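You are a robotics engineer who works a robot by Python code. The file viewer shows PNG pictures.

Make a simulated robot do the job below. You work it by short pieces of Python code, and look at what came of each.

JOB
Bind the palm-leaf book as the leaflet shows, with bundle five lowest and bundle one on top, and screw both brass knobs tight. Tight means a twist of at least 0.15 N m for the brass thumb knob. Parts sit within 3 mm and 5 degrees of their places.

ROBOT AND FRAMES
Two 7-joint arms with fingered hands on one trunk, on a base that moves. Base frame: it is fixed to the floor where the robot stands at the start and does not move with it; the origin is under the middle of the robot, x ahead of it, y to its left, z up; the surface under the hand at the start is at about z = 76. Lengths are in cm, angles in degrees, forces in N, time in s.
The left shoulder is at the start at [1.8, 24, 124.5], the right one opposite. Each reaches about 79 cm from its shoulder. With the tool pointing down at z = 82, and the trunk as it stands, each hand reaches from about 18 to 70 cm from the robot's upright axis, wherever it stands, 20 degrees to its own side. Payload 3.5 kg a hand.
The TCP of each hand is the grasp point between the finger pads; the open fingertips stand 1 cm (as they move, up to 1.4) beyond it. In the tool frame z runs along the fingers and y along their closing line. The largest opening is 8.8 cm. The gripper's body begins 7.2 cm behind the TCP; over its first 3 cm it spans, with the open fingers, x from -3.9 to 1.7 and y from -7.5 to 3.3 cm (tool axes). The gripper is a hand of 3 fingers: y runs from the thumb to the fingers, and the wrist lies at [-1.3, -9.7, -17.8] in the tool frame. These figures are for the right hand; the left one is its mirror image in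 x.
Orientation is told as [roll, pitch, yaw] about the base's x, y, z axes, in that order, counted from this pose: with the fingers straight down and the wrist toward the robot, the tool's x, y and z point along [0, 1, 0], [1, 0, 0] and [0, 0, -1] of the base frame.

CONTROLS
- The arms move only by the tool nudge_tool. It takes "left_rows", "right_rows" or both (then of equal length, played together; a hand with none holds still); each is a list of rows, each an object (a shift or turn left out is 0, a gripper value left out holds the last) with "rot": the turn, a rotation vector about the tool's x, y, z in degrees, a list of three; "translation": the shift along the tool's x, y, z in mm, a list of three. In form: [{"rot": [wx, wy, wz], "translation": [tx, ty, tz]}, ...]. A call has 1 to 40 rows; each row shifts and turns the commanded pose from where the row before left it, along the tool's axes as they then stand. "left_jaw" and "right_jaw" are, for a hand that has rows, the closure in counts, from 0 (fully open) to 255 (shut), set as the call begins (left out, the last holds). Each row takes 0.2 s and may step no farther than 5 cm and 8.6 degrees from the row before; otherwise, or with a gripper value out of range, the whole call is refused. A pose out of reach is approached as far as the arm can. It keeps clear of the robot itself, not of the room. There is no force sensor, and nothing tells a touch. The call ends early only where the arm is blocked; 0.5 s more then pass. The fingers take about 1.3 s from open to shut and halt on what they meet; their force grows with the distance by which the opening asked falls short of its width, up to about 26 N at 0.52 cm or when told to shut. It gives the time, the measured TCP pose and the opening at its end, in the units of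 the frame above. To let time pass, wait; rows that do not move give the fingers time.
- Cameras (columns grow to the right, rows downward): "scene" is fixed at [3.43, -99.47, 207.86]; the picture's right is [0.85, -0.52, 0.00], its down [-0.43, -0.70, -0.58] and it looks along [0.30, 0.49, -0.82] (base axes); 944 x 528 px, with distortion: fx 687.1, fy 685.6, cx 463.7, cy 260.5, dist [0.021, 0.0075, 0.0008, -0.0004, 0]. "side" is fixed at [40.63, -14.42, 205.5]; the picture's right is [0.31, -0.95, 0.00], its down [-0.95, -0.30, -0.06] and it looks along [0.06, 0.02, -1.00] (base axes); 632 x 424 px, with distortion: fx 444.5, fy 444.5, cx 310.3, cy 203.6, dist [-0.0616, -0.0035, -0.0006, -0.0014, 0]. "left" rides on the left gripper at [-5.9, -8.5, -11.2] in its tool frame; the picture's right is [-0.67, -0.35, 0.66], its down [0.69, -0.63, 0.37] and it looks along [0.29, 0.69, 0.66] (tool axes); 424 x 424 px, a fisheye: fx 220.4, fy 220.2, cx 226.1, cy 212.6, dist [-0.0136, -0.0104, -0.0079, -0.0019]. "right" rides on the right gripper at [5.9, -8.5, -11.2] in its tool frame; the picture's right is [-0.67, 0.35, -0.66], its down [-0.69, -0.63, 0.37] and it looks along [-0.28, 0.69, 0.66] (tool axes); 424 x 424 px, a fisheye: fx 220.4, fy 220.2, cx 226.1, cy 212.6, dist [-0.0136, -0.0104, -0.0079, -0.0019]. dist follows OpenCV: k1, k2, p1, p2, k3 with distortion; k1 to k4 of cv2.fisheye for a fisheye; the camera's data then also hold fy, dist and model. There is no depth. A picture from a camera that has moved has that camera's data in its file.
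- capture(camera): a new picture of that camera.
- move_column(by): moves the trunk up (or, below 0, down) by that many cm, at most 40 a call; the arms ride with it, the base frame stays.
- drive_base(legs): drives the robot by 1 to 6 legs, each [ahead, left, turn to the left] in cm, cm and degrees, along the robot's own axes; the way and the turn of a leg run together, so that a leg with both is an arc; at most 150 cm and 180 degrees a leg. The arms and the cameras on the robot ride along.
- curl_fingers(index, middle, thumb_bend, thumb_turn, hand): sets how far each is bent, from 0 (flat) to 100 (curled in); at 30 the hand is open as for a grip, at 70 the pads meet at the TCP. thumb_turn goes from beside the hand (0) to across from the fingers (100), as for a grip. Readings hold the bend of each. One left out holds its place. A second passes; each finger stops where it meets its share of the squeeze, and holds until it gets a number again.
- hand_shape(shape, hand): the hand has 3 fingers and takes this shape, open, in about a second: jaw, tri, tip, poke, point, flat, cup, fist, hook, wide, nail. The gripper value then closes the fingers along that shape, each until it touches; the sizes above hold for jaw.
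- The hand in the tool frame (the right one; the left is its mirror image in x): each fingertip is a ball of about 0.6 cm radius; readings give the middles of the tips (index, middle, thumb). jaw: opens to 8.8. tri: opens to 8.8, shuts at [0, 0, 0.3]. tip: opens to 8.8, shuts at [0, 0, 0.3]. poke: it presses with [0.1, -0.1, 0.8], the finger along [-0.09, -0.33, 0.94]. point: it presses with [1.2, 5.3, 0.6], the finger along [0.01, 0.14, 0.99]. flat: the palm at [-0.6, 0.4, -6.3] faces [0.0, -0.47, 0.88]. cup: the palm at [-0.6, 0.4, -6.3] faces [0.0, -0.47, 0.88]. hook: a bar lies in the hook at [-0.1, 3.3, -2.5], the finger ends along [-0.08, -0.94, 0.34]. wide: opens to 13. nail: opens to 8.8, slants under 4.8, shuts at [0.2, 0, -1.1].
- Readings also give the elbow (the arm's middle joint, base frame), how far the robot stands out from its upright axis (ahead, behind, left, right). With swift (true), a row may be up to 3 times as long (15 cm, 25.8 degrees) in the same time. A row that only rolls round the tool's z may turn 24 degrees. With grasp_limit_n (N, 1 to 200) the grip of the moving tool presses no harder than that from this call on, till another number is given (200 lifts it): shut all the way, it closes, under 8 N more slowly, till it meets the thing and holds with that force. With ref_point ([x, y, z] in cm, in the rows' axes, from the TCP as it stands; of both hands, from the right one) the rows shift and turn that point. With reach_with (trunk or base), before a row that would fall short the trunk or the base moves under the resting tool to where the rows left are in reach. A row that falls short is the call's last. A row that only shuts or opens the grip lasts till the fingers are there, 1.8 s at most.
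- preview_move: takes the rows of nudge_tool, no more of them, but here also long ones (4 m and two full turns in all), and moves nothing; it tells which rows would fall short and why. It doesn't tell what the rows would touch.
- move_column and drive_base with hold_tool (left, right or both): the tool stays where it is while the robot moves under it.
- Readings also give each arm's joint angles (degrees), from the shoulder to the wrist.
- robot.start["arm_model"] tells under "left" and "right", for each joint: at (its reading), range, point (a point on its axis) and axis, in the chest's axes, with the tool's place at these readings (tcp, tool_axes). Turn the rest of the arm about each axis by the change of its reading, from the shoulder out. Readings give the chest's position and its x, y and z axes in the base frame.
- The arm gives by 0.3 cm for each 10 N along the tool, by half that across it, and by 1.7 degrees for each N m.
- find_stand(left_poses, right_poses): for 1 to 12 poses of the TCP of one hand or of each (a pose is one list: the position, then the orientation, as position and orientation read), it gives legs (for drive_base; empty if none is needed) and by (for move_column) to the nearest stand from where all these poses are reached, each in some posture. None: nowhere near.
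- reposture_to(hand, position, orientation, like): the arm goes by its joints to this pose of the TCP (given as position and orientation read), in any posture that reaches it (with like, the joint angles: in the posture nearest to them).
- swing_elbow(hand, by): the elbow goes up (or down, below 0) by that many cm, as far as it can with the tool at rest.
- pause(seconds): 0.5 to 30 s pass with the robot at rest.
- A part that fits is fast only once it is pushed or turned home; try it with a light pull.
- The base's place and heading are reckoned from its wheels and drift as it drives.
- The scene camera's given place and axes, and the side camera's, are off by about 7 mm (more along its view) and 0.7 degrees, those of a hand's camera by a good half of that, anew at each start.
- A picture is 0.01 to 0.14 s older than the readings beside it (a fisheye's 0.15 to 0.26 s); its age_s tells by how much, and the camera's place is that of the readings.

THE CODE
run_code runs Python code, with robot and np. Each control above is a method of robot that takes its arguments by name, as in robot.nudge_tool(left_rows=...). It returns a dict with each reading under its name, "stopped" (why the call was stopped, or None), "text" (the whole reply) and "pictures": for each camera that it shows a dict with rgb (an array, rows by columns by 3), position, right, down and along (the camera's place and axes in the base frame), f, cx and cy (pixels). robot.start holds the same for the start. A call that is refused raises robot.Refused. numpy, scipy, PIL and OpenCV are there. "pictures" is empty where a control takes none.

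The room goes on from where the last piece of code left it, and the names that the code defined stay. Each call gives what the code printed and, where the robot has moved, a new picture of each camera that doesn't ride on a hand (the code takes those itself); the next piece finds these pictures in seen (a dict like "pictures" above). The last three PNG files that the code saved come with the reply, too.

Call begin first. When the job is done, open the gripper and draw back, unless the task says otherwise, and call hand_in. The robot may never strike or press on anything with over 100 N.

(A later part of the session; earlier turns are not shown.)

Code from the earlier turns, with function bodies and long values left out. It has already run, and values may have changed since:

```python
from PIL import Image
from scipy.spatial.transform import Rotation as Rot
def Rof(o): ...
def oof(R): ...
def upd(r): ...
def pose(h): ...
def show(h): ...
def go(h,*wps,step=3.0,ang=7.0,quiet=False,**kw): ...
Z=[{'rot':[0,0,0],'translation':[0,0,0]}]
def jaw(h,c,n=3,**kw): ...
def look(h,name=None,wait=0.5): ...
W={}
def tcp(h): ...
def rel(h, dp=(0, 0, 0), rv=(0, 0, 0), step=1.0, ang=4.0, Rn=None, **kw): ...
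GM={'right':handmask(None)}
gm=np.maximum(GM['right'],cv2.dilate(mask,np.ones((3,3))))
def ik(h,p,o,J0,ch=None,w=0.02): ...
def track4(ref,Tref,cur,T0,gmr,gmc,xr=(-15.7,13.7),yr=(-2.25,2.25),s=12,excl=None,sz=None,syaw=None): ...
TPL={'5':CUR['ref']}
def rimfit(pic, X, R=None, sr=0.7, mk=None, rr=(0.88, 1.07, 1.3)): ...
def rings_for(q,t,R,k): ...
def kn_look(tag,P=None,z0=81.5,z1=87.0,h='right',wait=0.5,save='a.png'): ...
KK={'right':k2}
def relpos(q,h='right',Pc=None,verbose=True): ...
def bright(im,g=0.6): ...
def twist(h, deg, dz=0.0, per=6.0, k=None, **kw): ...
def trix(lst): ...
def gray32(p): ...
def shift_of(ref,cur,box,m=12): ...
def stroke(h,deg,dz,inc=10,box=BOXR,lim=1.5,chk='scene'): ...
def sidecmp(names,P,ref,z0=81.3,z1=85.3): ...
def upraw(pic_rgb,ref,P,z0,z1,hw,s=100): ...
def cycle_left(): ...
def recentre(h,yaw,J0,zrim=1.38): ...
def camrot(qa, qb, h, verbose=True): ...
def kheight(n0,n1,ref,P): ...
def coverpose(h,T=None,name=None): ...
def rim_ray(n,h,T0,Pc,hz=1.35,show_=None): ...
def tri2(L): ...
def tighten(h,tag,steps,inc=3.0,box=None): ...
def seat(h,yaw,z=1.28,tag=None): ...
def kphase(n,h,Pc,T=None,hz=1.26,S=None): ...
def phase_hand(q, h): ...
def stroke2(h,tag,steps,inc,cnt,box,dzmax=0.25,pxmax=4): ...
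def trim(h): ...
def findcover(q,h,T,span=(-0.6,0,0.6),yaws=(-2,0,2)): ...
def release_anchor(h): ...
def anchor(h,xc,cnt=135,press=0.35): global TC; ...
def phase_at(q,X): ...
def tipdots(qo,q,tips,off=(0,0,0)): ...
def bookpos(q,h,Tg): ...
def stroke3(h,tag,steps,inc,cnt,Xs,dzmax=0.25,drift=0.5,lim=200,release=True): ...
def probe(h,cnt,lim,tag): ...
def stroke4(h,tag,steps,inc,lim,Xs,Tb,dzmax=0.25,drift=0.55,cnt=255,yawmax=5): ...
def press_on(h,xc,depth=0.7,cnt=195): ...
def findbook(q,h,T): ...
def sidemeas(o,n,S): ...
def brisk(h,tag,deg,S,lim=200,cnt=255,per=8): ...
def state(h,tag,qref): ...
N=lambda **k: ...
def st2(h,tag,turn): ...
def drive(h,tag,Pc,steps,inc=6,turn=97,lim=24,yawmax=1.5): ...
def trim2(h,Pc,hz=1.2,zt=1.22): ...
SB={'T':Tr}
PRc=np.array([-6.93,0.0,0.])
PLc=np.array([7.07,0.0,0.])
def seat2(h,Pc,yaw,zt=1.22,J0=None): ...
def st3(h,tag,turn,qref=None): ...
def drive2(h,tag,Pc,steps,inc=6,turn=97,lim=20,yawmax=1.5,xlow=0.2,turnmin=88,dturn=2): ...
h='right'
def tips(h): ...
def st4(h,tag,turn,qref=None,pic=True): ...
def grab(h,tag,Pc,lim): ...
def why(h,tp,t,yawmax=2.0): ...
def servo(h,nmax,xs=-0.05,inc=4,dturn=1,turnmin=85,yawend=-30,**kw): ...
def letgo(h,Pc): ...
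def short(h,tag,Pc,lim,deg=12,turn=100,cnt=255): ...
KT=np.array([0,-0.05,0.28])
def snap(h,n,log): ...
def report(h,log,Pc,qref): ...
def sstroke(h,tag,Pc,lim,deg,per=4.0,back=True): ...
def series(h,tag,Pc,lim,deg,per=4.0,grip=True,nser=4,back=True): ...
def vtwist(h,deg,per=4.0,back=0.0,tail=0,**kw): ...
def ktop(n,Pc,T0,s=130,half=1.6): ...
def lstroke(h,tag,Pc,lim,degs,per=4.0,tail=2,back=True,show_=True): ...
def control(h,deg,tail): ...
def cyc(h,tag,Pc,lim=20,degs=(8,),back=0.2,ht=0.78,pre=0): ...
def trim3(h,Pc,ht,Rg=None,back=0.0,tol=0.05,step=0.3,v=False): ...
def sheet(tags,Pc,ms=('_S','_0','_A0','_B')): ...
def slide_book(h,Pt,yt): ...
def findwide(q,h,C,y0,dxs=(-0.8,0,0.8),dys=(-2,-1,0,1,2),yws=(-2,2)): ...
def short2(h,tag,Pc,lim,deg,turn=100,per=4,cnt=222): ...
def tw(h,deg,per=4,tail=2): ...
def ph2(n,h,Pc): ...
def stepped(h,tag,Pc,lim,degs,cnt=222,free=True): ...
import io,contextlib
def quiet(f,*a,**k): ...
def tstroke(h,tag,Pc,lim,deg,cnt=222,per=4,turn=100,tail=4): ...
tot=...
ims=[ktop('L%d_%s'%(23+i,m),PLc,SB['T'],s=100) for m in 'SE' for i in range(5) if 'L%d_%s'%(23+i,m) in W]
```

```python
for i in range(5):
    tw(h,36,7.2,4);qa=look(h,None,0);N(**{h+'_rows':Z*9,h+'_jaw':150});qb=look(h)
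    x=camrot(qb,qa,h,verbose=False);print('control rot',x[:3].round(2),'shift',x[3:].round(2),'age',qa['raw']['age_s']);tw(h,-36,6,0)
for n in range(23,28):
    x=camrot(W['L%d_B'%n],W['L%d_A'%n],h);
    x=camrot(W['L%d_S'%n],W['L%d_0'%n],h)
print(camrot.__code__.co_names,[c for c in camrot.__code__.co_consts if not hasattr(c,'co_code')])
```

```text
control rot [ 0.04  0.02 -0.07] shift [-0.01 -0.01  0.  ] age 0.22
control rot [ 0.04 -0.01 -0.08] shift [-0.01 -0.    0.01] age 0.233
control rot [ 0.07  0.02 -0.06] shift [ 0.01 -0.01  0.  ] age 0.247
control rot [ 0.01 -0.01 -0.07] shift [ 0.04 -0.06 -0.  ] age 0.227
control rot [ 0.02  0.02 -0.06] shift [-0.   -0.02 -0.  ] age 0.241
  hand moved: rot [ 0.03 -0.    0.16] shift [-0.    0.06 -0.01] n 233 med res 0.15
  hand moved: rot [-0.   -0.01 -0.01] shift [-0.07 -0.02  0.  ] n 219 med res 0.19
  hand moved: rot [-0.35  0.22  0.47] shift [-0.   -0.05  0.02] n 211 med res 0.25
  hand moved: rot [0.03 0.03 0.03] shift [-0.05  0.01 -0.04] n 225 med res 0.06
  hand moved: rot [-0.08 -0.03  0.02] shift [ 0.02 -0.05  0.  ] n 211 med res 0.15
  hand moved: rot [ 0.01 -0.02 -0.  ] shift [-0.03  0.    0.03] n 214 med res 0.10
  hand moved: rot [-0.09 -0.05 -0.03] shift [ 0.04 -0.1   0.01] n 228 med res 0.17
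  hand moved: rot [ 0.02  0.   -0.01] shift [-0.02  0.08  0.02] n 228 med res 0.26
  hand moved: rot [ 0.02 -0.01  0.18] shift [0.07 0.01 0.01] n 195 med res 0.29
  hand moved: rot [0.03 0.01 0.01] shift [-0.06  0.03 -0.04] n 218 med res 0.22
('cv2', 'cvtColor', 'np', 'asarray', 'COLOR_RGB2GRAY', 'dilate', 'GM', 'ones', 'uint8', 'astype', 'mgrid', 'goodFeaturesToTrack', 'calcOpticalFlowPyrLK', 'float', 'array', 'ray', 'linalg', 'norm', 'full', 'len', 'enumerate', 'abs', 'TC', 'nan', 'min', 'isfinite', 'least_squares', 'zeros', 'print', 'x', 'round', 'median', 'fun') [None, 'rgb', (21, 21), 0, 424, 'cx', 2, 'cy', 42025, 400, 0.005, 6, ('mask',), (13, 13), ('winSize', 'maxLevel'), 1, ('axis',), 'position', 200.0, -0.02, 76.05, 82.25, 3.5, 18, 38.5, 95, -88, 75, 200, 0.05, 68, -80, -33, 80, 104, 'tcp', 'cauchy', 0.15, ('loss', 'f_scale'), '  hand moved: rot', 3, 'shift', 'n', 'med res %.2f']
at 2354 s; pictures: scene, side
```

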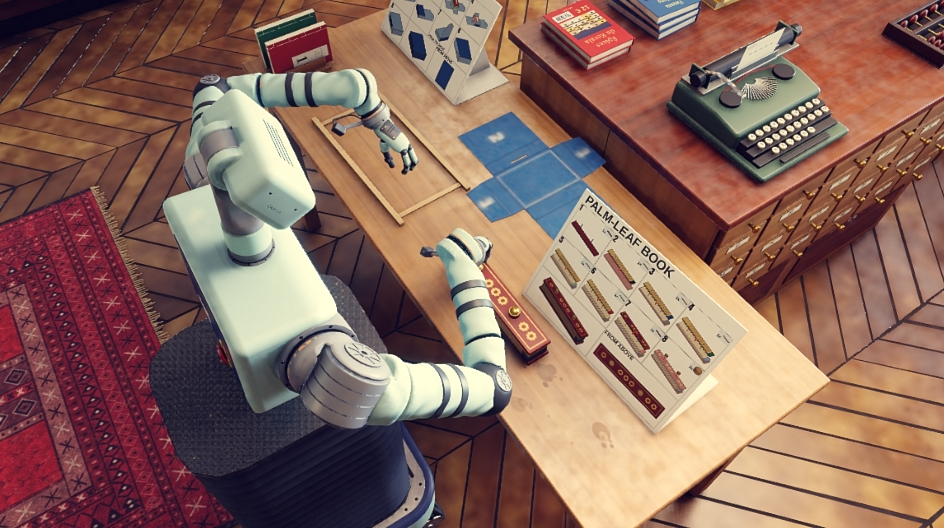

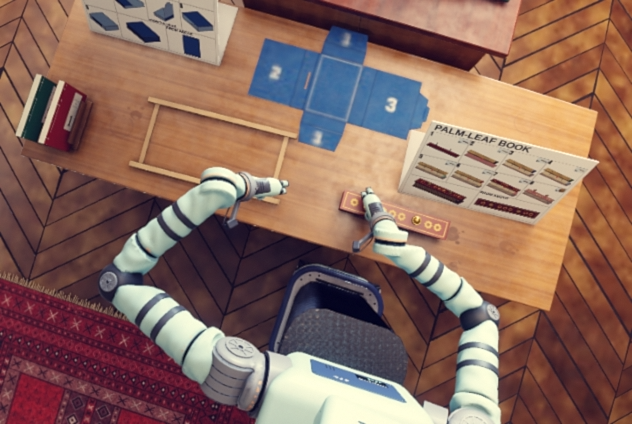

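```python
def tstroke(h,tag,Pc,lim,deg,cnt=222,per=4,turn=100,tail=4):
    quiet(trim2,h,Pc,zt=1.25)
    look(h,tag+'_S');p0=ph2(tag+'_S',h,Pc);log=[]
    N(**{h+'_rows':Z*2,h+'_jaw':175},grasp_limit_n=7);N(**{h+'_rows':Z*3,h+'_jaw':212})
    N(**{h+'_rows':Z*3,h+'_jaw':cnt},grasp_limit_n=lim)
    if turn<100: upd(robot.curl_fingers(hand=h,thumb_turn=turn))
    tp,d=snap(h,tag+'_0',log);d0=d;tot=0
    if d>2.55: tw(h,deg,per,tail);tot=deg;tp,d=snap(h,tag+'_A',log)
    if d<2.35:
        print(tag,'POPPED',tp.tolist());t,R=tcp(h);rel(h,(0,0,2.5),step=0.5,Rn=R);return None
    N(**{h+'_rows':Z*4,h+'_jaw':150});qb=look(h,tag+'_B');x=camrot(qb,W[log[-1][0]],h,verbose=False)
    if tot: tw(h,-tot,6,0)
    q=look(h,tag+'_E');p1=ph2(tag+'_E',h,Pc);SB['T']=track4(*TPL['c'],q,SB['T'],gm,GM[h])[0]
    dk=(p0-p1+5)%30-5
    print(tag,'d %.2f->%.2f'%(d0,d),'th x %.2f->%.2f'%(log[0][2][2,0],tp[2,0]),'i/m y',tp[:2,1],'phase %4.1f -> %4.1f'%(p0,p1),'knob %5.1f'%dk,'wind-up',x[:3].round(2),'shift',x[3:].round(2),'book',SB['T'][0].round(2),'%.2f'%oof(SB['T'][1])[2])
    return dk
tot=0
for i in range(6):
    dk=tstroke(h,'L%d'%(28+i),PLc,18,18,cnt=226,per=4.5)
    if dk is None: break
    tot+=dk
print('sum',tot);show(h)
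```

```text
L28 d 3.03->2.90 th x 0.01->-0.07 i/m y [1.29 1.41] phase 20.7 -> 23.2 knob  -2.5 wind-up [0.07 0.   0.14] shift [ 0.01  0.06 -0.01] book [ 51.98 -35.83  82.25] -0.39
L29 d 2.91->2.68 th x -0.11->0.24 i/m y [1.27 1.4 ] phase 26.6 -> 22.1 knob   4.4 wind-up [0.07 0.01 0.25] shift [-0.03  0.05  0.03] book [ 52.13 -35.76  82.12] -0.94
L30 d 2.95->2.76 th x -0.07->0.33 i/m y [1.41 1.42] phase 19.5 -> 16.6 knob   2.9 wind-up [0.07 0.01 0.18] shift [-0.02  0.07 -0.02] book [ 52.11 -35.7   82.17] -1.54
L31 d 2.91->2.89 th x -0.01->-0.40 i/m y [1.37 1.3 ] phase 15.8 -> 16.1 knob  -0.3 wind-up [ 0.01 -0.    0.2 ] shift [-0.01  0.07  0.  ] book [ 52.25 -35.84  82.16] -1.66
L32 d 3.14->2.93 th x 0.02->-0.35 i/m y [1.38 1.34] phase 16.2 -> 11.4 knob   4.7 wind-up [ 0.04 -0.01  0.2 ] shift [-0.07  0.06  0.01] book [ 52.32 -35.76  82.16] -1.59
L33 d 2.89->2.76 th x -0.01->-0.39 i/m y [1.29 1.39] phase 12.5 -> 11.5 knob   1.0 wind-up [ 0.1  -0.02  0.53] shift [-0.    0.09 -0.01] book [ 52.22 -35.85  82.19] -1.67
sum 10.247716208107484
right t 2420.2 [52.28, -28.54, 83.32] [0.1, -0.3, 27.6] gap 3.57 J [49.7, 18.6, -58.8, 93.0, 45.0, -82.1, 69.6] elb [32.43, -60.83, 100.02]
at 2420 s; pictures: scene, side
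```

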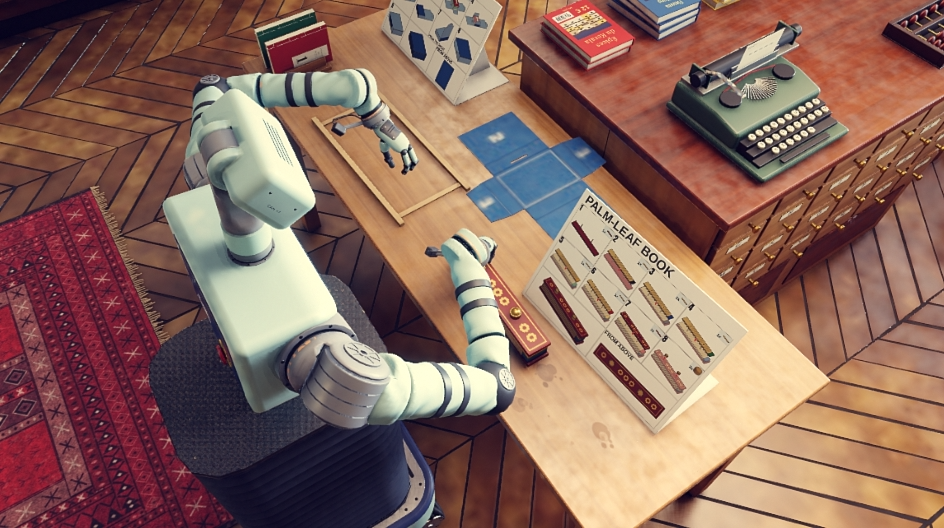

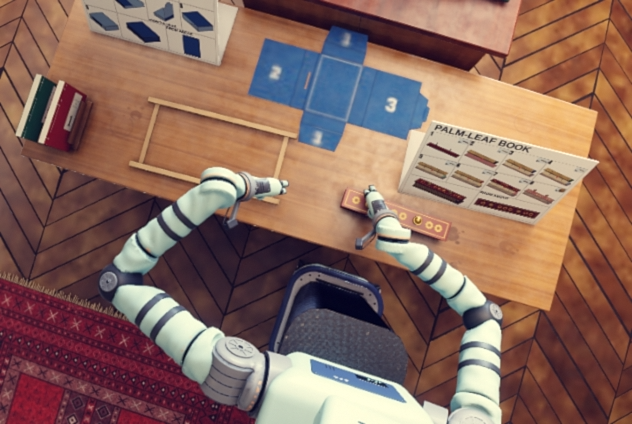

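```python
tot=0
for i in range(5):
    dk=tstroke(h,'L%d'%(34+i),PLc,20,20,cnt=226,per=5,turn=98)
    if dk is None: break
    tot+=dk
print('sum',tot);show(h)
```

```text
L34 d 3.08->3.01 th x 0.34->0.34 i/m y [1.5  1.25] phase 10.9 -> 29.2 knob  11.7 wind-up [-0.11 -0.03  0.27] shift [ 0.02 -0.05 -0.05] book [ 52.19 -35.74  82.21] -2.30
L35 POPPED [[0.4, 0.59, 0.17], [-0.88, 1.32, 0.19], [0.72, -0.31, -0.07]]
sum 11.737580933266749
right t 2440.7 [52.56, -28.38, 85.82] [0.2, 0.0, 7.8] gap 0.0 J [47.6, 10.9, -53.2, 93.5, 42.3, -104.0, 91.7] elb [31.23, -57.02, 98.35]
at 2441 s; pictures: scene, side
```

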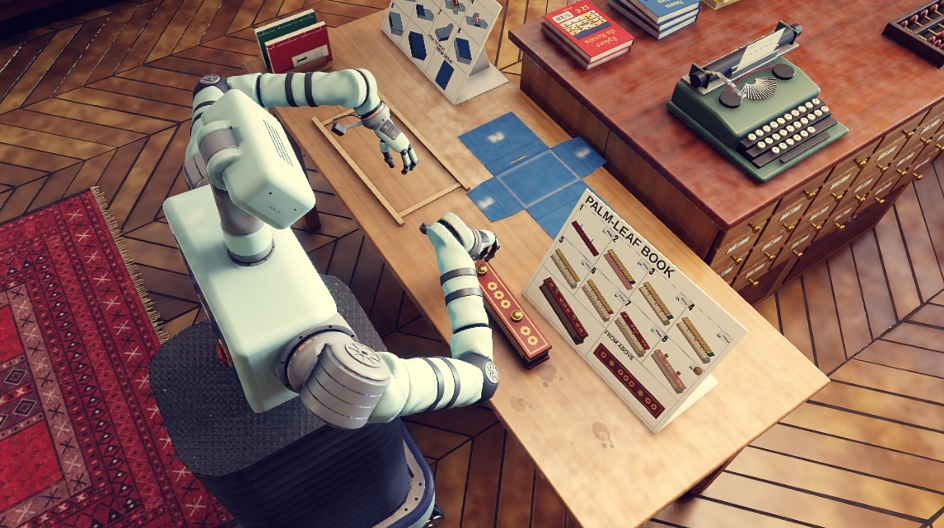

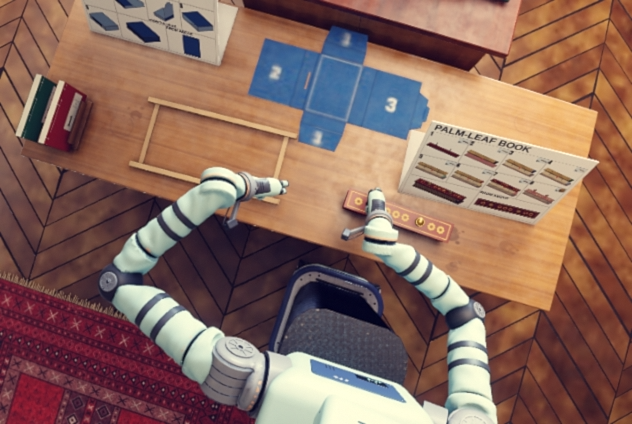

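```python
t,R=tcp(h);rel(h,(0,0,1.7),step=0.7,Rn=R);jaw(h,45,n=5,grasp_limit_n=12)
q=look(h,'L35_up');SB['T']=findwide(q,h,(52.3,-36.5),-3,dys=(-1,0,1));kphase('L35_up',h,PLc,SB['T'])
def pull_book(h,xc,dxw,dyaw):
    T=SB['T'];yb=oof(T[1])[2];G=T[0]+T[1]@np.array([xc,0,0]);go(h,((G[0],G[1],87.4),(0,0,yb)),step=1.0,quiet=True);jaw(h,45,n=3)
    q=look(h);Tk,dx,err=track4(*TPL['c'],q,SB['T'],gm,GM[h]);assert err<1.0;SB['T']=Tk;t,R=q['tcp'];k=Tk[1].T@(t-Tk[0]);Rg=Rof((0,0,oof(Tk[1])[2]))
    rel(h,Tk[1]@(np.array([xc,0.05,3.0])-k),np.degrees(Rot.from_matrix(Rg@R.T).as_rotvec()),step=1.0,Rn=R)
    jaw(h,85,n=3,grasp_limit_n=10);jaw(h,130,n=3)
    rel(h,Tk[1]@np.array([0,dxw,0]),(0,0,dyaw),step=0.3,ang=0.8,Rn=Rg)
    jaw(h,45,n=5);t,R=tcp(h);rel(h,(0,0,8.0),step=1.2,Rn=R)
    q=look(h,'mv');SB['T']=findwide(q,h,Tk[0]+Tk[1]@np.array([0,dxw*0.9,0]),oof(Tk[1])[2]+dyaw,dys=(-0.7,0.7));return q
q=pull_book(h,3.0,-2.9,4.5)
```

```text
jaw 45 gap 7.33 [[0.54, 4.21, 0.42], [-0.92, 4.23, 0.3], [-0.04, -4.28, 0.25]] [37.0, 37.0, 37.0, 98.0]
right book [ 52.12 -36.47  82.19] yaw -2.03 err 0.83
L35_up  corner  24.6 deg (to the cover) amp 0.010  rms 0.012 fit 0.68  hand yaw 8
jaw 45 gap 7.33 [[0.54, 4.21, 0.42], [-0.92, 4.23, 0.3], [-0.04, -4.28, 0.25]] [37.0, 37.0, 37.0, 98.0]
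jaw 85 gap 5.91 [[0.47, 3.5, 0.39], [-0.93, 3.5, 0.35], [0.03, -3.43, 0.3]] [43.0, 44.0, 43.0, 99.0]
jaw 130 gap 4.5 [[0.5, 2.78, 0.31], [-0.89, 2.74, 0.26], [-0.01, -2.97, 0.19]] [50.0, 50.0, 50.0, 100.0]
jaw 45 gap 7.21 [[0.59, 4.25, 0.36], [-0.86, 4.2, 0.29], [0.0, -4.3, 0.34]] [37.0, 37.0, 37.0, 98.0]
right book [ 49.63 -36.44  82.24] yaw 4.24 err 0.81
at 2459 s; pictures: scene, side
```

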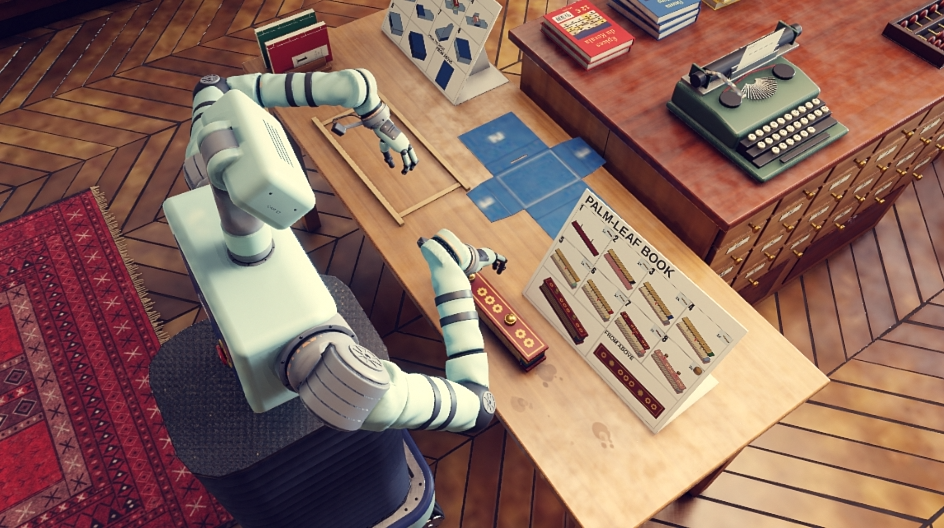

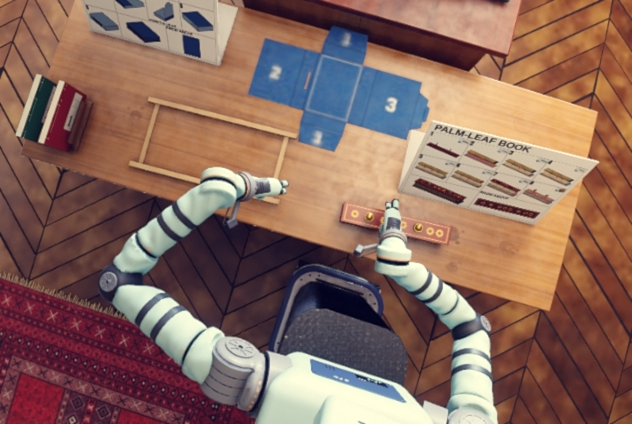

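```python
t,R=tcp(h);rel(h,(-1,0,4.0),step=1.0,Rn=R)
upd(robot.hand_shape(shape='tip',hand=h));jaw(h,130,n=4)
Pk=SB['T'][0]+SB['T'][1]@PLc;print(Pk.round(2))
J,e,el=ik(h,Pk+[0,-0.3,9],(60,0,12),[15,14,-15,100,80,-60,30]);print(J,e,el)
upd(robot.reposture_to(hand=h,position=[float(Pk[0]),float(Pk[1]-0.3),91.2],orientation=[60,0,12],like=[float(j) for j in J]));show(h)
go(h,((Pk[0],Pk[1],86.0),(60,0,12)),step=1.0)
Rg=Rof((60,0,12));trim3(h,PLc,2.4,Rg=Rg,back=0.2,step=0.5,v=True)
q=look(h,'LL0');ql=look('left','LL0l',0)
Image.fromarray(np.hstack([np.asarray(q['rgb']),np.asarray(ql['rgb'])])).resize((1696,848),Image.LANCZOS).save('a.png')
```

```text
jaw 130 gap 4.25 [[0.0, 2.74, 0.29], [-0.8, -0.38, -3.88], [0.05, -2.77, 0.21]] [50.0, 93.0, 51.0, 100.0]
[ 49.11 -29.39  82.24]
[ 17.   7. -19. 105.  68. -67.  50.] 0.0 [ 18. -59.  91.]
right t 2465.1 [49.19, -29.73, 91.24] [59.7, 0.2, 12.1] gap 4.24 J [25.5, 24.5, -34.7, 105.5, 66.0, -48.7, 61.9] elb [22.14, -66.7, 94.17]
right t 2466.7 [49.0, -29.26, 86.0] [60.1, -0.1, 11.9] gap 4.24 J [23.4, 23.2, -37.8, 97.4, 68.3, -39.3, 49.5] elb [21.28, -66.05, 93.04]
trim [ 0.07 -0.21 -1.34] rv [-0.   0.  -0.1] book [ 49.58 -36.67  82.1 ] 4.28 err 0.57
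at 2469 s; pictures: scene, side, a.png
```

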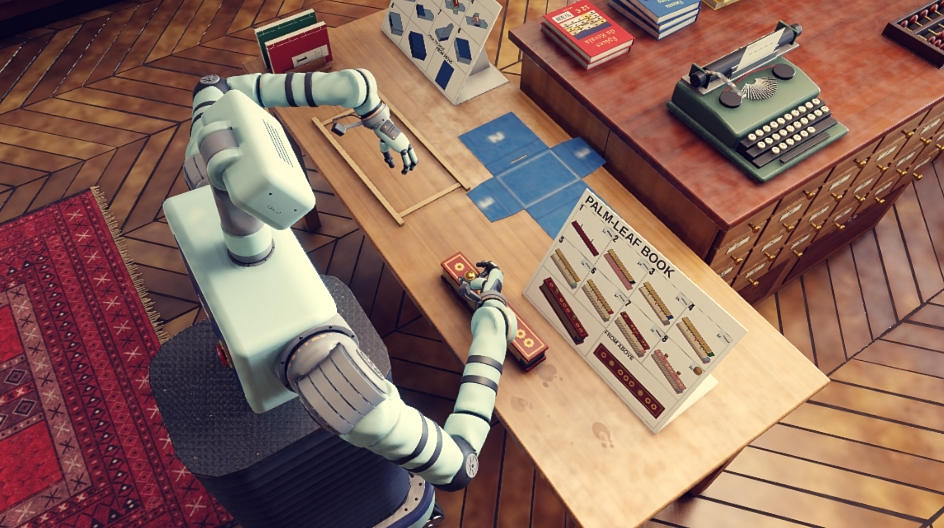

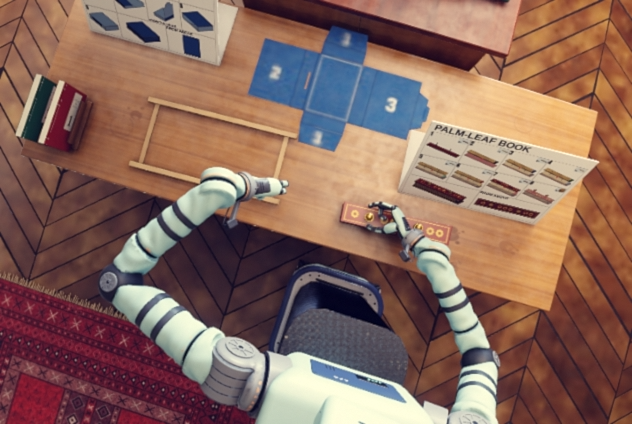

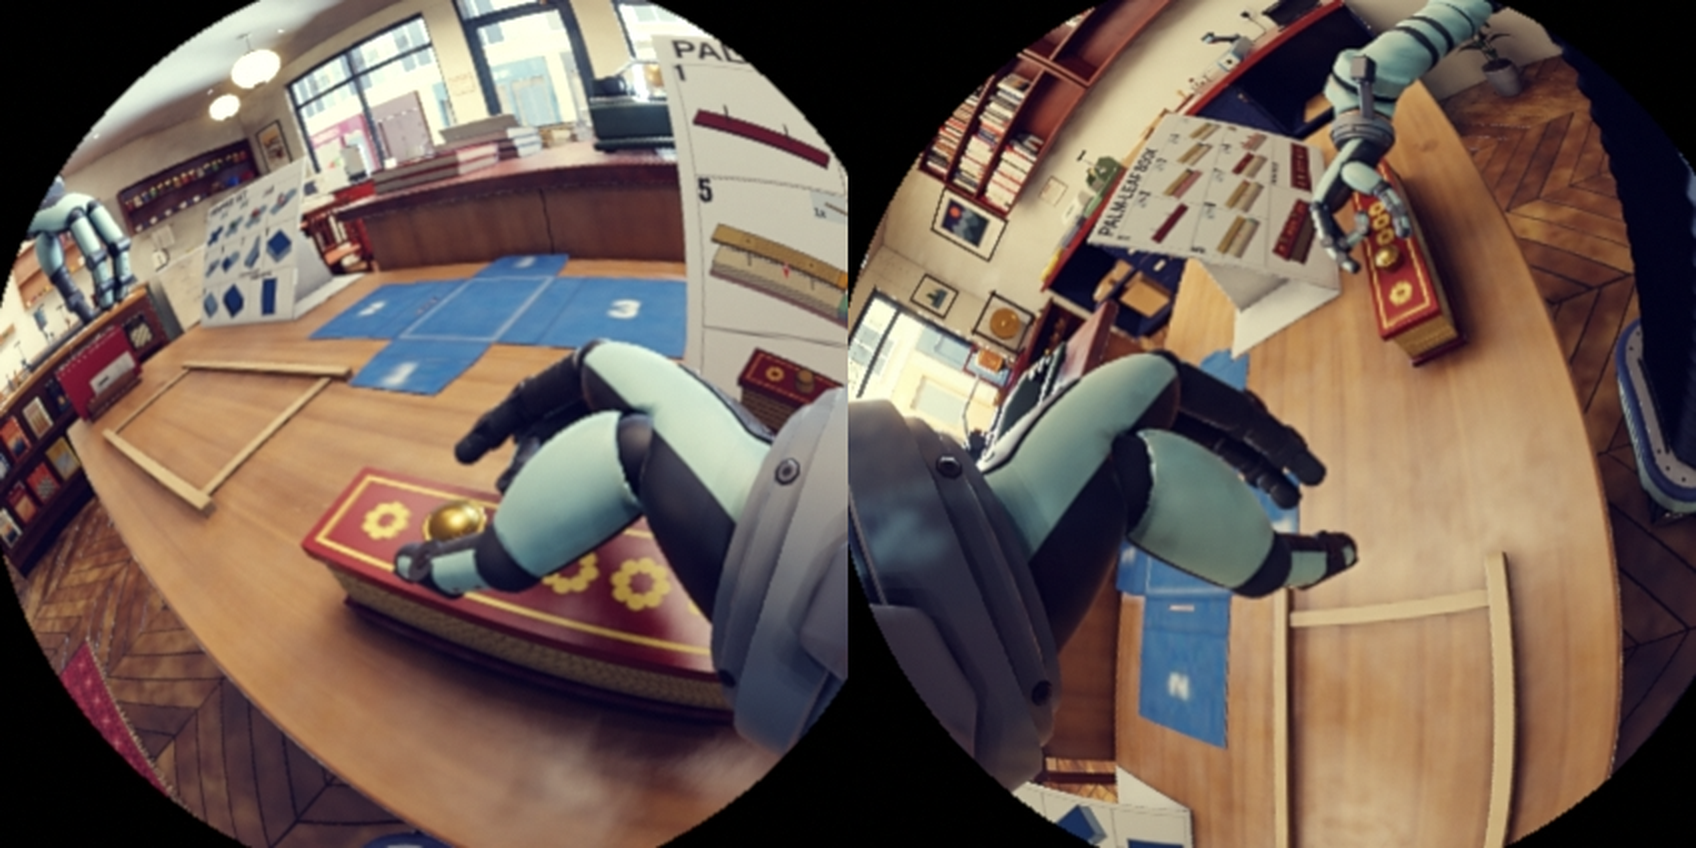

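```python
def rimtool(n,Pc):
    q=W[n];t,R=q['tcp'];X0=t+R@KT+[0,0,0.42];X,sc=rimfit(q,X0,sr=0.6);fw=R[:,2]*[1,1,0];fw/=np.linalg.norm(fw);sd=R[:,1]
    return np.array([(X-X0)@fw,(X-X0)@sd]).round(2),round(sc,2)
for n in ['R30_S','R31_S','R32_S','R33_S','R34_S','R35_S','R36_S','R37_S','R38_S','R39_S']: print(n,rimtool(n,None))
def pstroke(h,tag,Pc,lim=20,deg=10,cnt=226,per=5,back=0.2,ht=0.8,tail=4):
    SB['back']=back
    trim3(h,Pc,ht,back=back,step=0.15);trim3(h,Pc,ht,back=back,step=0.15)
    log=[];look(h,tag+'_S');p0=ph2(tag+'_S',h,Pc);rt=rimtool(tag+'_S',Pc)[0];t,R=W[tag+'_S']['tcp']
    N(**{h+'_rows':Z*2,h+'_jaw':170},grasp_limit_n=7);N(**{h+'_rows':Z*3,h+'_jaw':205});tp,d=snap(h,tag+'_t',log);ds=[d];tot=0
    if d>2.55:
        N(**{h+'_rows':Z*3,h+'_jaw':cnt},grasp_limit_n=lim);tp,d=snap(h,tag+'_0',log);ds.append(d)
        if d>2.55: vtwist(h,deg,per,tail=tail);tot=deg;tp,d=snap(h,tag+'_A',log);ds.append(d)
    if d<2.15:
        print(tag,'POPPED',np.round(ds,2),tp.tolist());t,R=tcp(h);rel(h,(0,0,2.5),step=0.5,Rn=R);return None
    N(**{h+'_rows':Z*4,h+'_jaw':130});qb=look(h,tag+'_B');x=camrot(qb,W[log[-1][0]],h,verbose=False)
    Tk,dx,err=track4(*TPL['c'],qb,SB['T'],gm,GM[h])
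    if err>1.0 or np.linalg.norm(dx[:2])>0.7: print(tag,'book moved',dx.round(2),err);return None
    SB['T']=Tk;pb=ph2(tag+'_B',h,Pc)
    if tot: vtwist(h,-tot,4)
    look(h,tag+'_E');p1=ph2(tag+'_E',h,Pc);dk=(p0-p1+5)%30-5
    print(tag,'z %.2f rim'%(t+R@KT)[2],rt,'d',np.round(ds,2),'hand',tot,'phase %4.1f -> %4.1f / %4.1f'%(p0,pb,p1),'wind-up',x[:3].round(2),'shift',x[3:].round(2),'book',Tk[0].round(2),'%.2f'%oof(Tk[1])[2])
    return dk
trim3(h,PLc,1.3,back=0.2,step=0.3,v=True);trim3(h,PLc,0.85,back=0.2,step=0.15,v=True)
for i in range(2):
    if pstroke(h,'L%d'%(40+i),PLc) is None: break
sheet(['L40','L41'],PLc,ms=('_S','_0','_A','_B','_E'))
```

```text
R30_S (array([-0.  ,  0.01]), np.float32(0.34))
R31_S (array([-0.05,  0.01]), np.float32(0.38))
R32_S (array([-0.22, -0.09]), np.float32(0.29))
R33_S (array([-0.49,  0.13]), np.float32(0.28))
R34_S (array([-0.23,  0.04]), np.float32(0.26))
R35_S (array([-0.2 ,  0.11]), np.float32(0.32))
R36_S (array([-0.08,  0.12]), np.float32(0.29))
R37_S (array([-0.22,  0.2 ]), np.float32(0.32))
R38_S (array([-0.18,  0.15]), np.float32(0.32))
R39_S (array([-0.3 ,  0.13]), np.float32(0.4))
trim [-0.06 -0.05 -1.14] rv [0. 0. 0.] book [ 49.62 -36.6   82.18] 4.22 err 0.60
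trim [ 0.02 -0.02 -0.4 ] rv [0. 0. 0.] book [ 49.64 -36.69  82.15] 4.02 err 0.99
Traceback (most recent call last):
  File "code206", line 26, in <module>
    if pstroke(h,'L%d'%(40+i),PLc) is None: break
       ~~~~~~~^^^^^^^^^^^^^^^^^^^^
  File "code206", line 8, in pstroke
    trim3(h,Pc,ht,back=back,step=0.15);trim3(h,Pc,ht,back=back,step=0.15)
    ~~~~~^^^^^^^^^^^^^^^^^^^^^^^^^^^^^
  File "code192", line 4, in trim3
    if err>1.0: raise RuntimeError('book lost %.2f'%err)
                ^^^^^^^^^^^^^^^^^^^^^^^^^^^^^^^^^^^^^^^^
RuntimeError: book lost 1.03
at 2472 s; pictures: scene, side
```

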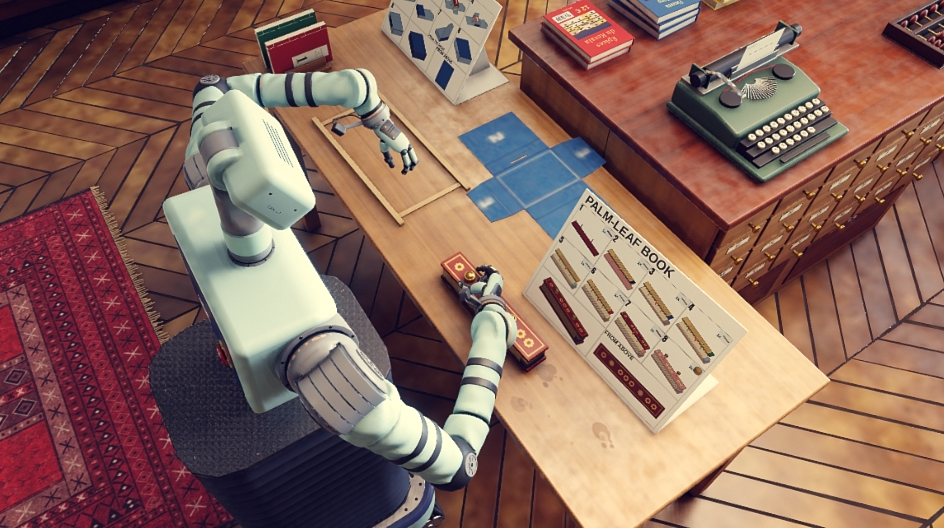

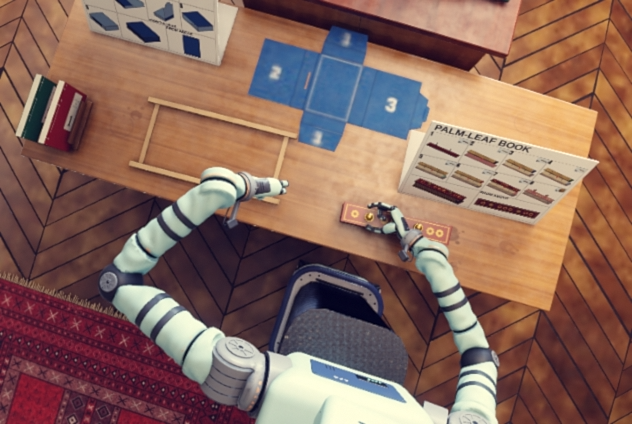

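```python
def trk(q,T):
    c=T[1].T@(q['position']-T[0]);ex=[]
    for Pc in (PRc,PLc):
        u=(Pc[:2]-c[:2])/abs(c[2]);ex+= [Pc[:2]+u*hh for hh in (0,0.7,1.4)]
    f=lambda xs,ys:np.any([np.hypot(xs-e[0],ys-e[1])<1.55 for e in ex],0)
    return track4(*TPL['c'],q,T,gm,GM['right'],excl=f)
def trim3(h,Pc,ht,Rg=None,back=0.0,tol=0.05,step=0.3,v=False):
    q=look(h,'tr');Tk,dx,err=trk(q,SB['T'])
    if err>1.0 or np.linalg.norm(dx[:2])>0.7: raise RuntimeError('book lost %.2f'%err)
    SB['T']=Tk;P=Tk[0]+Tk[1]@Pc;t,R=q['tcp']
    fw=R[:,2]*[1,1,0];fw/=np.linalg.norm(fw)
    e=P+[0,0,ht]+fw*back-(t+R@KT)
    e[2]=0.5*e[2]+0.5*(82.2+ht-(t+R@KT)[2])
    if v: print('trim',e.round(2),'book',Tk[0].round(2),'%.2f'%oof(Tk[1])[2],'err %.2f'%err,'rim',rimtool('tr',Pc))
    if np.linalg.norm(e)>tol: rel(h,e,step=step,Rn=R)
def pstroke(h,tag,Pc,lim=20,deg=10,cnt=226,per=5,back=0.12,ht=0.8,tail=4):
    SB['back']=back
    trim3(h,Pc,ht,back=back,step=0.15);trim3(h,Pc,ht,back=back,step=0.15)
    log=[];look(h,tag+'_S');p0=ph2(tag+'_S',h,Pc);rt=rimtool(tag+'_S',Pc)[0];t,R=W[tag+'_S']['tcp']
    if not(-0.27<rt[0]<0.08 and abs(rt[1])<0.25): print(tag,'not seated well',rt);return 0
    N(**{h+'_rows':Z*2,h+'_jaw':170},grasp_limit_n=7);N(**{h+'_rows':Z*3,h+'_jaw':205});tp,d=snap(h,tag+'_t',log);ds=[d];tot=0
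    if d>2.55:
        N(**{h+'_rows':Z*3,h+'_jaw':cnt},grasp_limit_n=lim);tp,d=snap(h,tag+'_0',log);ds.append(d)
        if d>2.55: vtwist(h,deg,per,tail=tail);tot=deg;tp,d=snap(h,tag+'_A',log);ds.append(d)
    if d<2.15:
        print(tag,'POPPED',np.round(ds,2),tp.tolist());t,R=tcp(h);rel(h,(0,0,2.5),step=0.5,Rn=R);return None
    N(**{h+'_rows':Z*4,h+'_jaw':130});qb=look(h,tag+'_B');x=camrot(qb,W[log[-1][0]],h,verbose=False)
    Tk,dx,err=trk(qb,SB['T'])
    if err>1.0 or np.linalg.norm(dx[:2])>0.7: print(tag,'book moved',dx.round(2),err);return None
    SB['T']=Tk;pb=ph2(tag+'_B',h,Pc)
    if tot: vtwist(h,-tot,4)
    look(h,tag+'_E');p1=ph2(tag+'_E',h,Pc);dk=(p0-p1+5)%30-5
    print(tag,'z %.2f rim'%(t+R@KT)[2],rt,'d',np.round(ds,2),'hand',tot,'phase %4.1f -> %4.1f / %4.1f'%(p0,pb,p1),'wind-up',x[:3].round(2),'shift',x[3:].round(2),'book',Tk[0].round(2),'%.2f'%oof(Tk[1])[2])
    return dk
trim3(h,PLc,0.8,back=0.12,step=0.15,v=True)
for i in range(2):
    if pstroke(h,'L%d'%(40+i),PLc) is None: break
sheet(['L40','L41'],PLc,ms=('_S','_0','_A','_B','_E'))
```

```text
trim [-0.04 -0.11  0.01] book [ 49.64 -36.77  82.16] 4.28 err 0.85 rim (array([-0.16, -0.15]), np.float32(0.27))
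L40 z 82.99 rim [-0.11 -0.01] d [3.12 3.   2.61] hand 10 phase 27.5 -> 20.0 / 20.7 wind-up [-0.02  0.01  0.14] shift [-0.02  0.01  0.02] book [ 49.5  -36.57  82.21] 4.10
L41 z 83.01 rim [-0.08 -0.04] d [3.12 2.85 2.46] hand 10 phase 20.5 -> 16.6 / 19.4 wind-up [ 0.06 -0.05  0.18] shift [0.01 0.05 0.07] book [ 49.6  -36.66  82.21] 3.86
at 2494 s; pictures: scene, side, a.png
```

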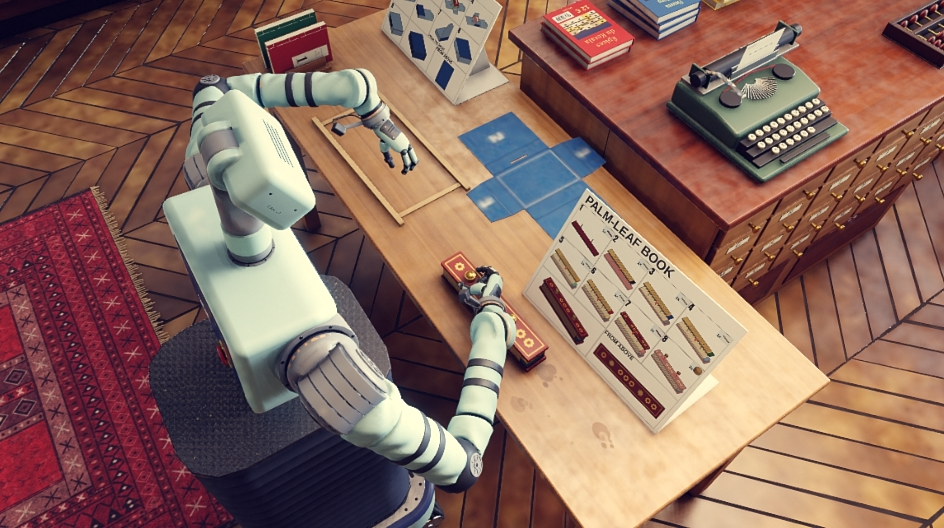

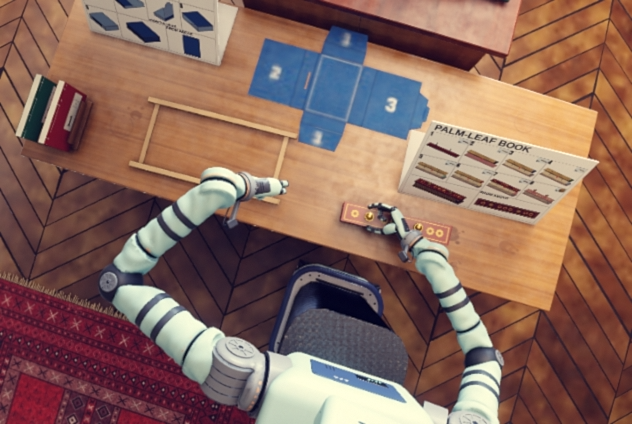

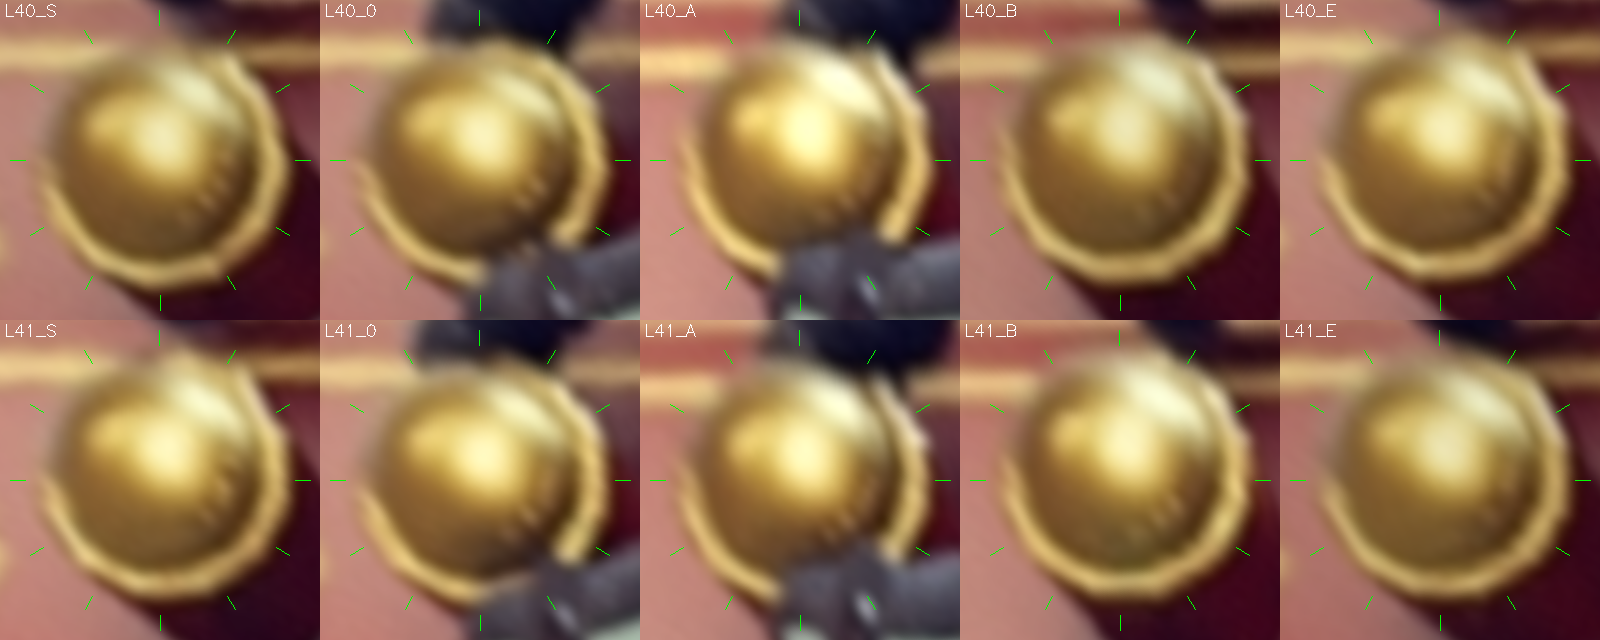

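```python
def qstroke(h,tag,Pc,lim=22,deg=12,cnt=230,per=6,back=0.12,ht=0.8,pre=2,tail=2):
    SB['back']=back
    trim3(h,Pc,ht,back=back,step=0.15);trim3(h,Pc,ht,back=back,step=0.15)
    log=[];look(h,tag+'_S');p0=ph2(tag+'_S',h,Pc);rt=rimtool(tag+'_S',Pc)[0];t,R=W[tag+'_S']['tcp']
    if not(-0.25<rt[0]<0.08 and abs(rt[1])<0.25): print(tag,'not seated well',rt);return 0
    N(**{h+'_rows':Z*2,h+'_jaw':170},grasp_limit_n=7);N(**{h+'_rows':Z*3,h+'_jaw':200});tp,d=snap(h,tag+'_t',log);ds=[d];tot=0
    if d>2.85:
        Rr=pose(h)[1];ax=Rr.T@np.array([0,0,-1.0]);n=int(np.ceil(deg/per));fw=Rr[:,2]*[1,1,0];fw/=np.linalg.norm(fw);k=KT-Rr.T@fw*back
        rws=Z*pre+[{'rot':[float(v) for v in ax*deg/n]}]*n+Z*tail
        N(**{h+'_rows':rws,h+'_jaw':cnt},grasp_limit_n=lim,ref_point=[float(v) for v in k]);tot=deg;tp,d=snap(h,tag+'_A',log);ds.append(d)
    if d<2.15:
        print(tag,'POPPED',np.round(ds,2),tp.tolist());t,R=tcp(h);rel(h,(0,0,2.5),step=0.5,Rn=R);return None
    N(**{h+'_rows':Z*4,h+'_jaw':130});qb=look(h,tag+'_B');x=camrot(qb,W[log[-1][0]],h,verbose=False)
    Tk,dx,err=trk(qb,SB['T'])
    if err>1.0 or np.linalg.norm(dx[:2])>0.7: print(tag,'book moved',dx.round(2),err);return None
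    SB['T']=Tk;pb=ph2(tag+'_B',h,Pc)
    if tot: vtwist(h,-tot,4)
    look(h,tag+'_E');p1=ph2(tag+'_E',h,Pc);dk=(p0-p1+5)%30-5
    print(tag,'z %.2f rim'%(t+R@KT)[2],rt,'d',np.round(ds,2),'x',tp[[0,2],0],'hand',tot,'phase %4.1f -> %4.1f / %4.1f'%(p0,pb,p1),'wind-up',x[:3].round(2),'shift',x[3:].round(2),'book',Tk[0].round(2),'%.2f'%oof(Tk[1])[2])
    return dk
tags=[]
for i in range(4):
    tags.append('L%d'%(42+i))
    if qstroke(h,tags[-1],PLc) is None: break
sheet(tags,PLc,ms=('_S','_t','_A','_B','_E'))
```

```text
L42 z 82.96 rim [-0.21 -0.08] d [3.18 2.17] x [ 0.1 -0.2] hand 12 phase 18.2 -> 19.0 / 16.7 wind-up [-0.04  0.12  0.11] shift [ 0.07 -0.07 -0.01] book [ 49.76 -36.5   82.16] 2.92
L43 z 82.99 rim [-0.05  0.08] d [2.56] x [-0.02  0.04] hand 0 phase 13.9 -> 20.7 / 18.5 wind-up [ 0.01 -0.   -0.02] shift [ 0.04  0.03 -0.01] book [ 49.83 -36.52  82.23] 3.28
L44 z 82.99 rim [-0.12  0.07] d [3.1  2.29] x [ 0.05 -0.13] hand 12 phase 18.1 -> 16.8 / 15.6 wind-up [-0.03  0.01  0.19] shift [-0.05  0.02  0.02] book [ 49.83 -36.37  82.06] 3.14
L45 z 82.98 rim [-0.14  0.09] d [3.06 2.92] x [ 0.07 -0.12] hand 12 phase 18.1 -> 18.5 / 17.2 wind-up [0.03 0.07 0.33] shift [0.02 0.12 0.09] book [ 49.82 -36.51  82.04] 3.09
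at 2534 s; pictures: scene, side, a.png
```

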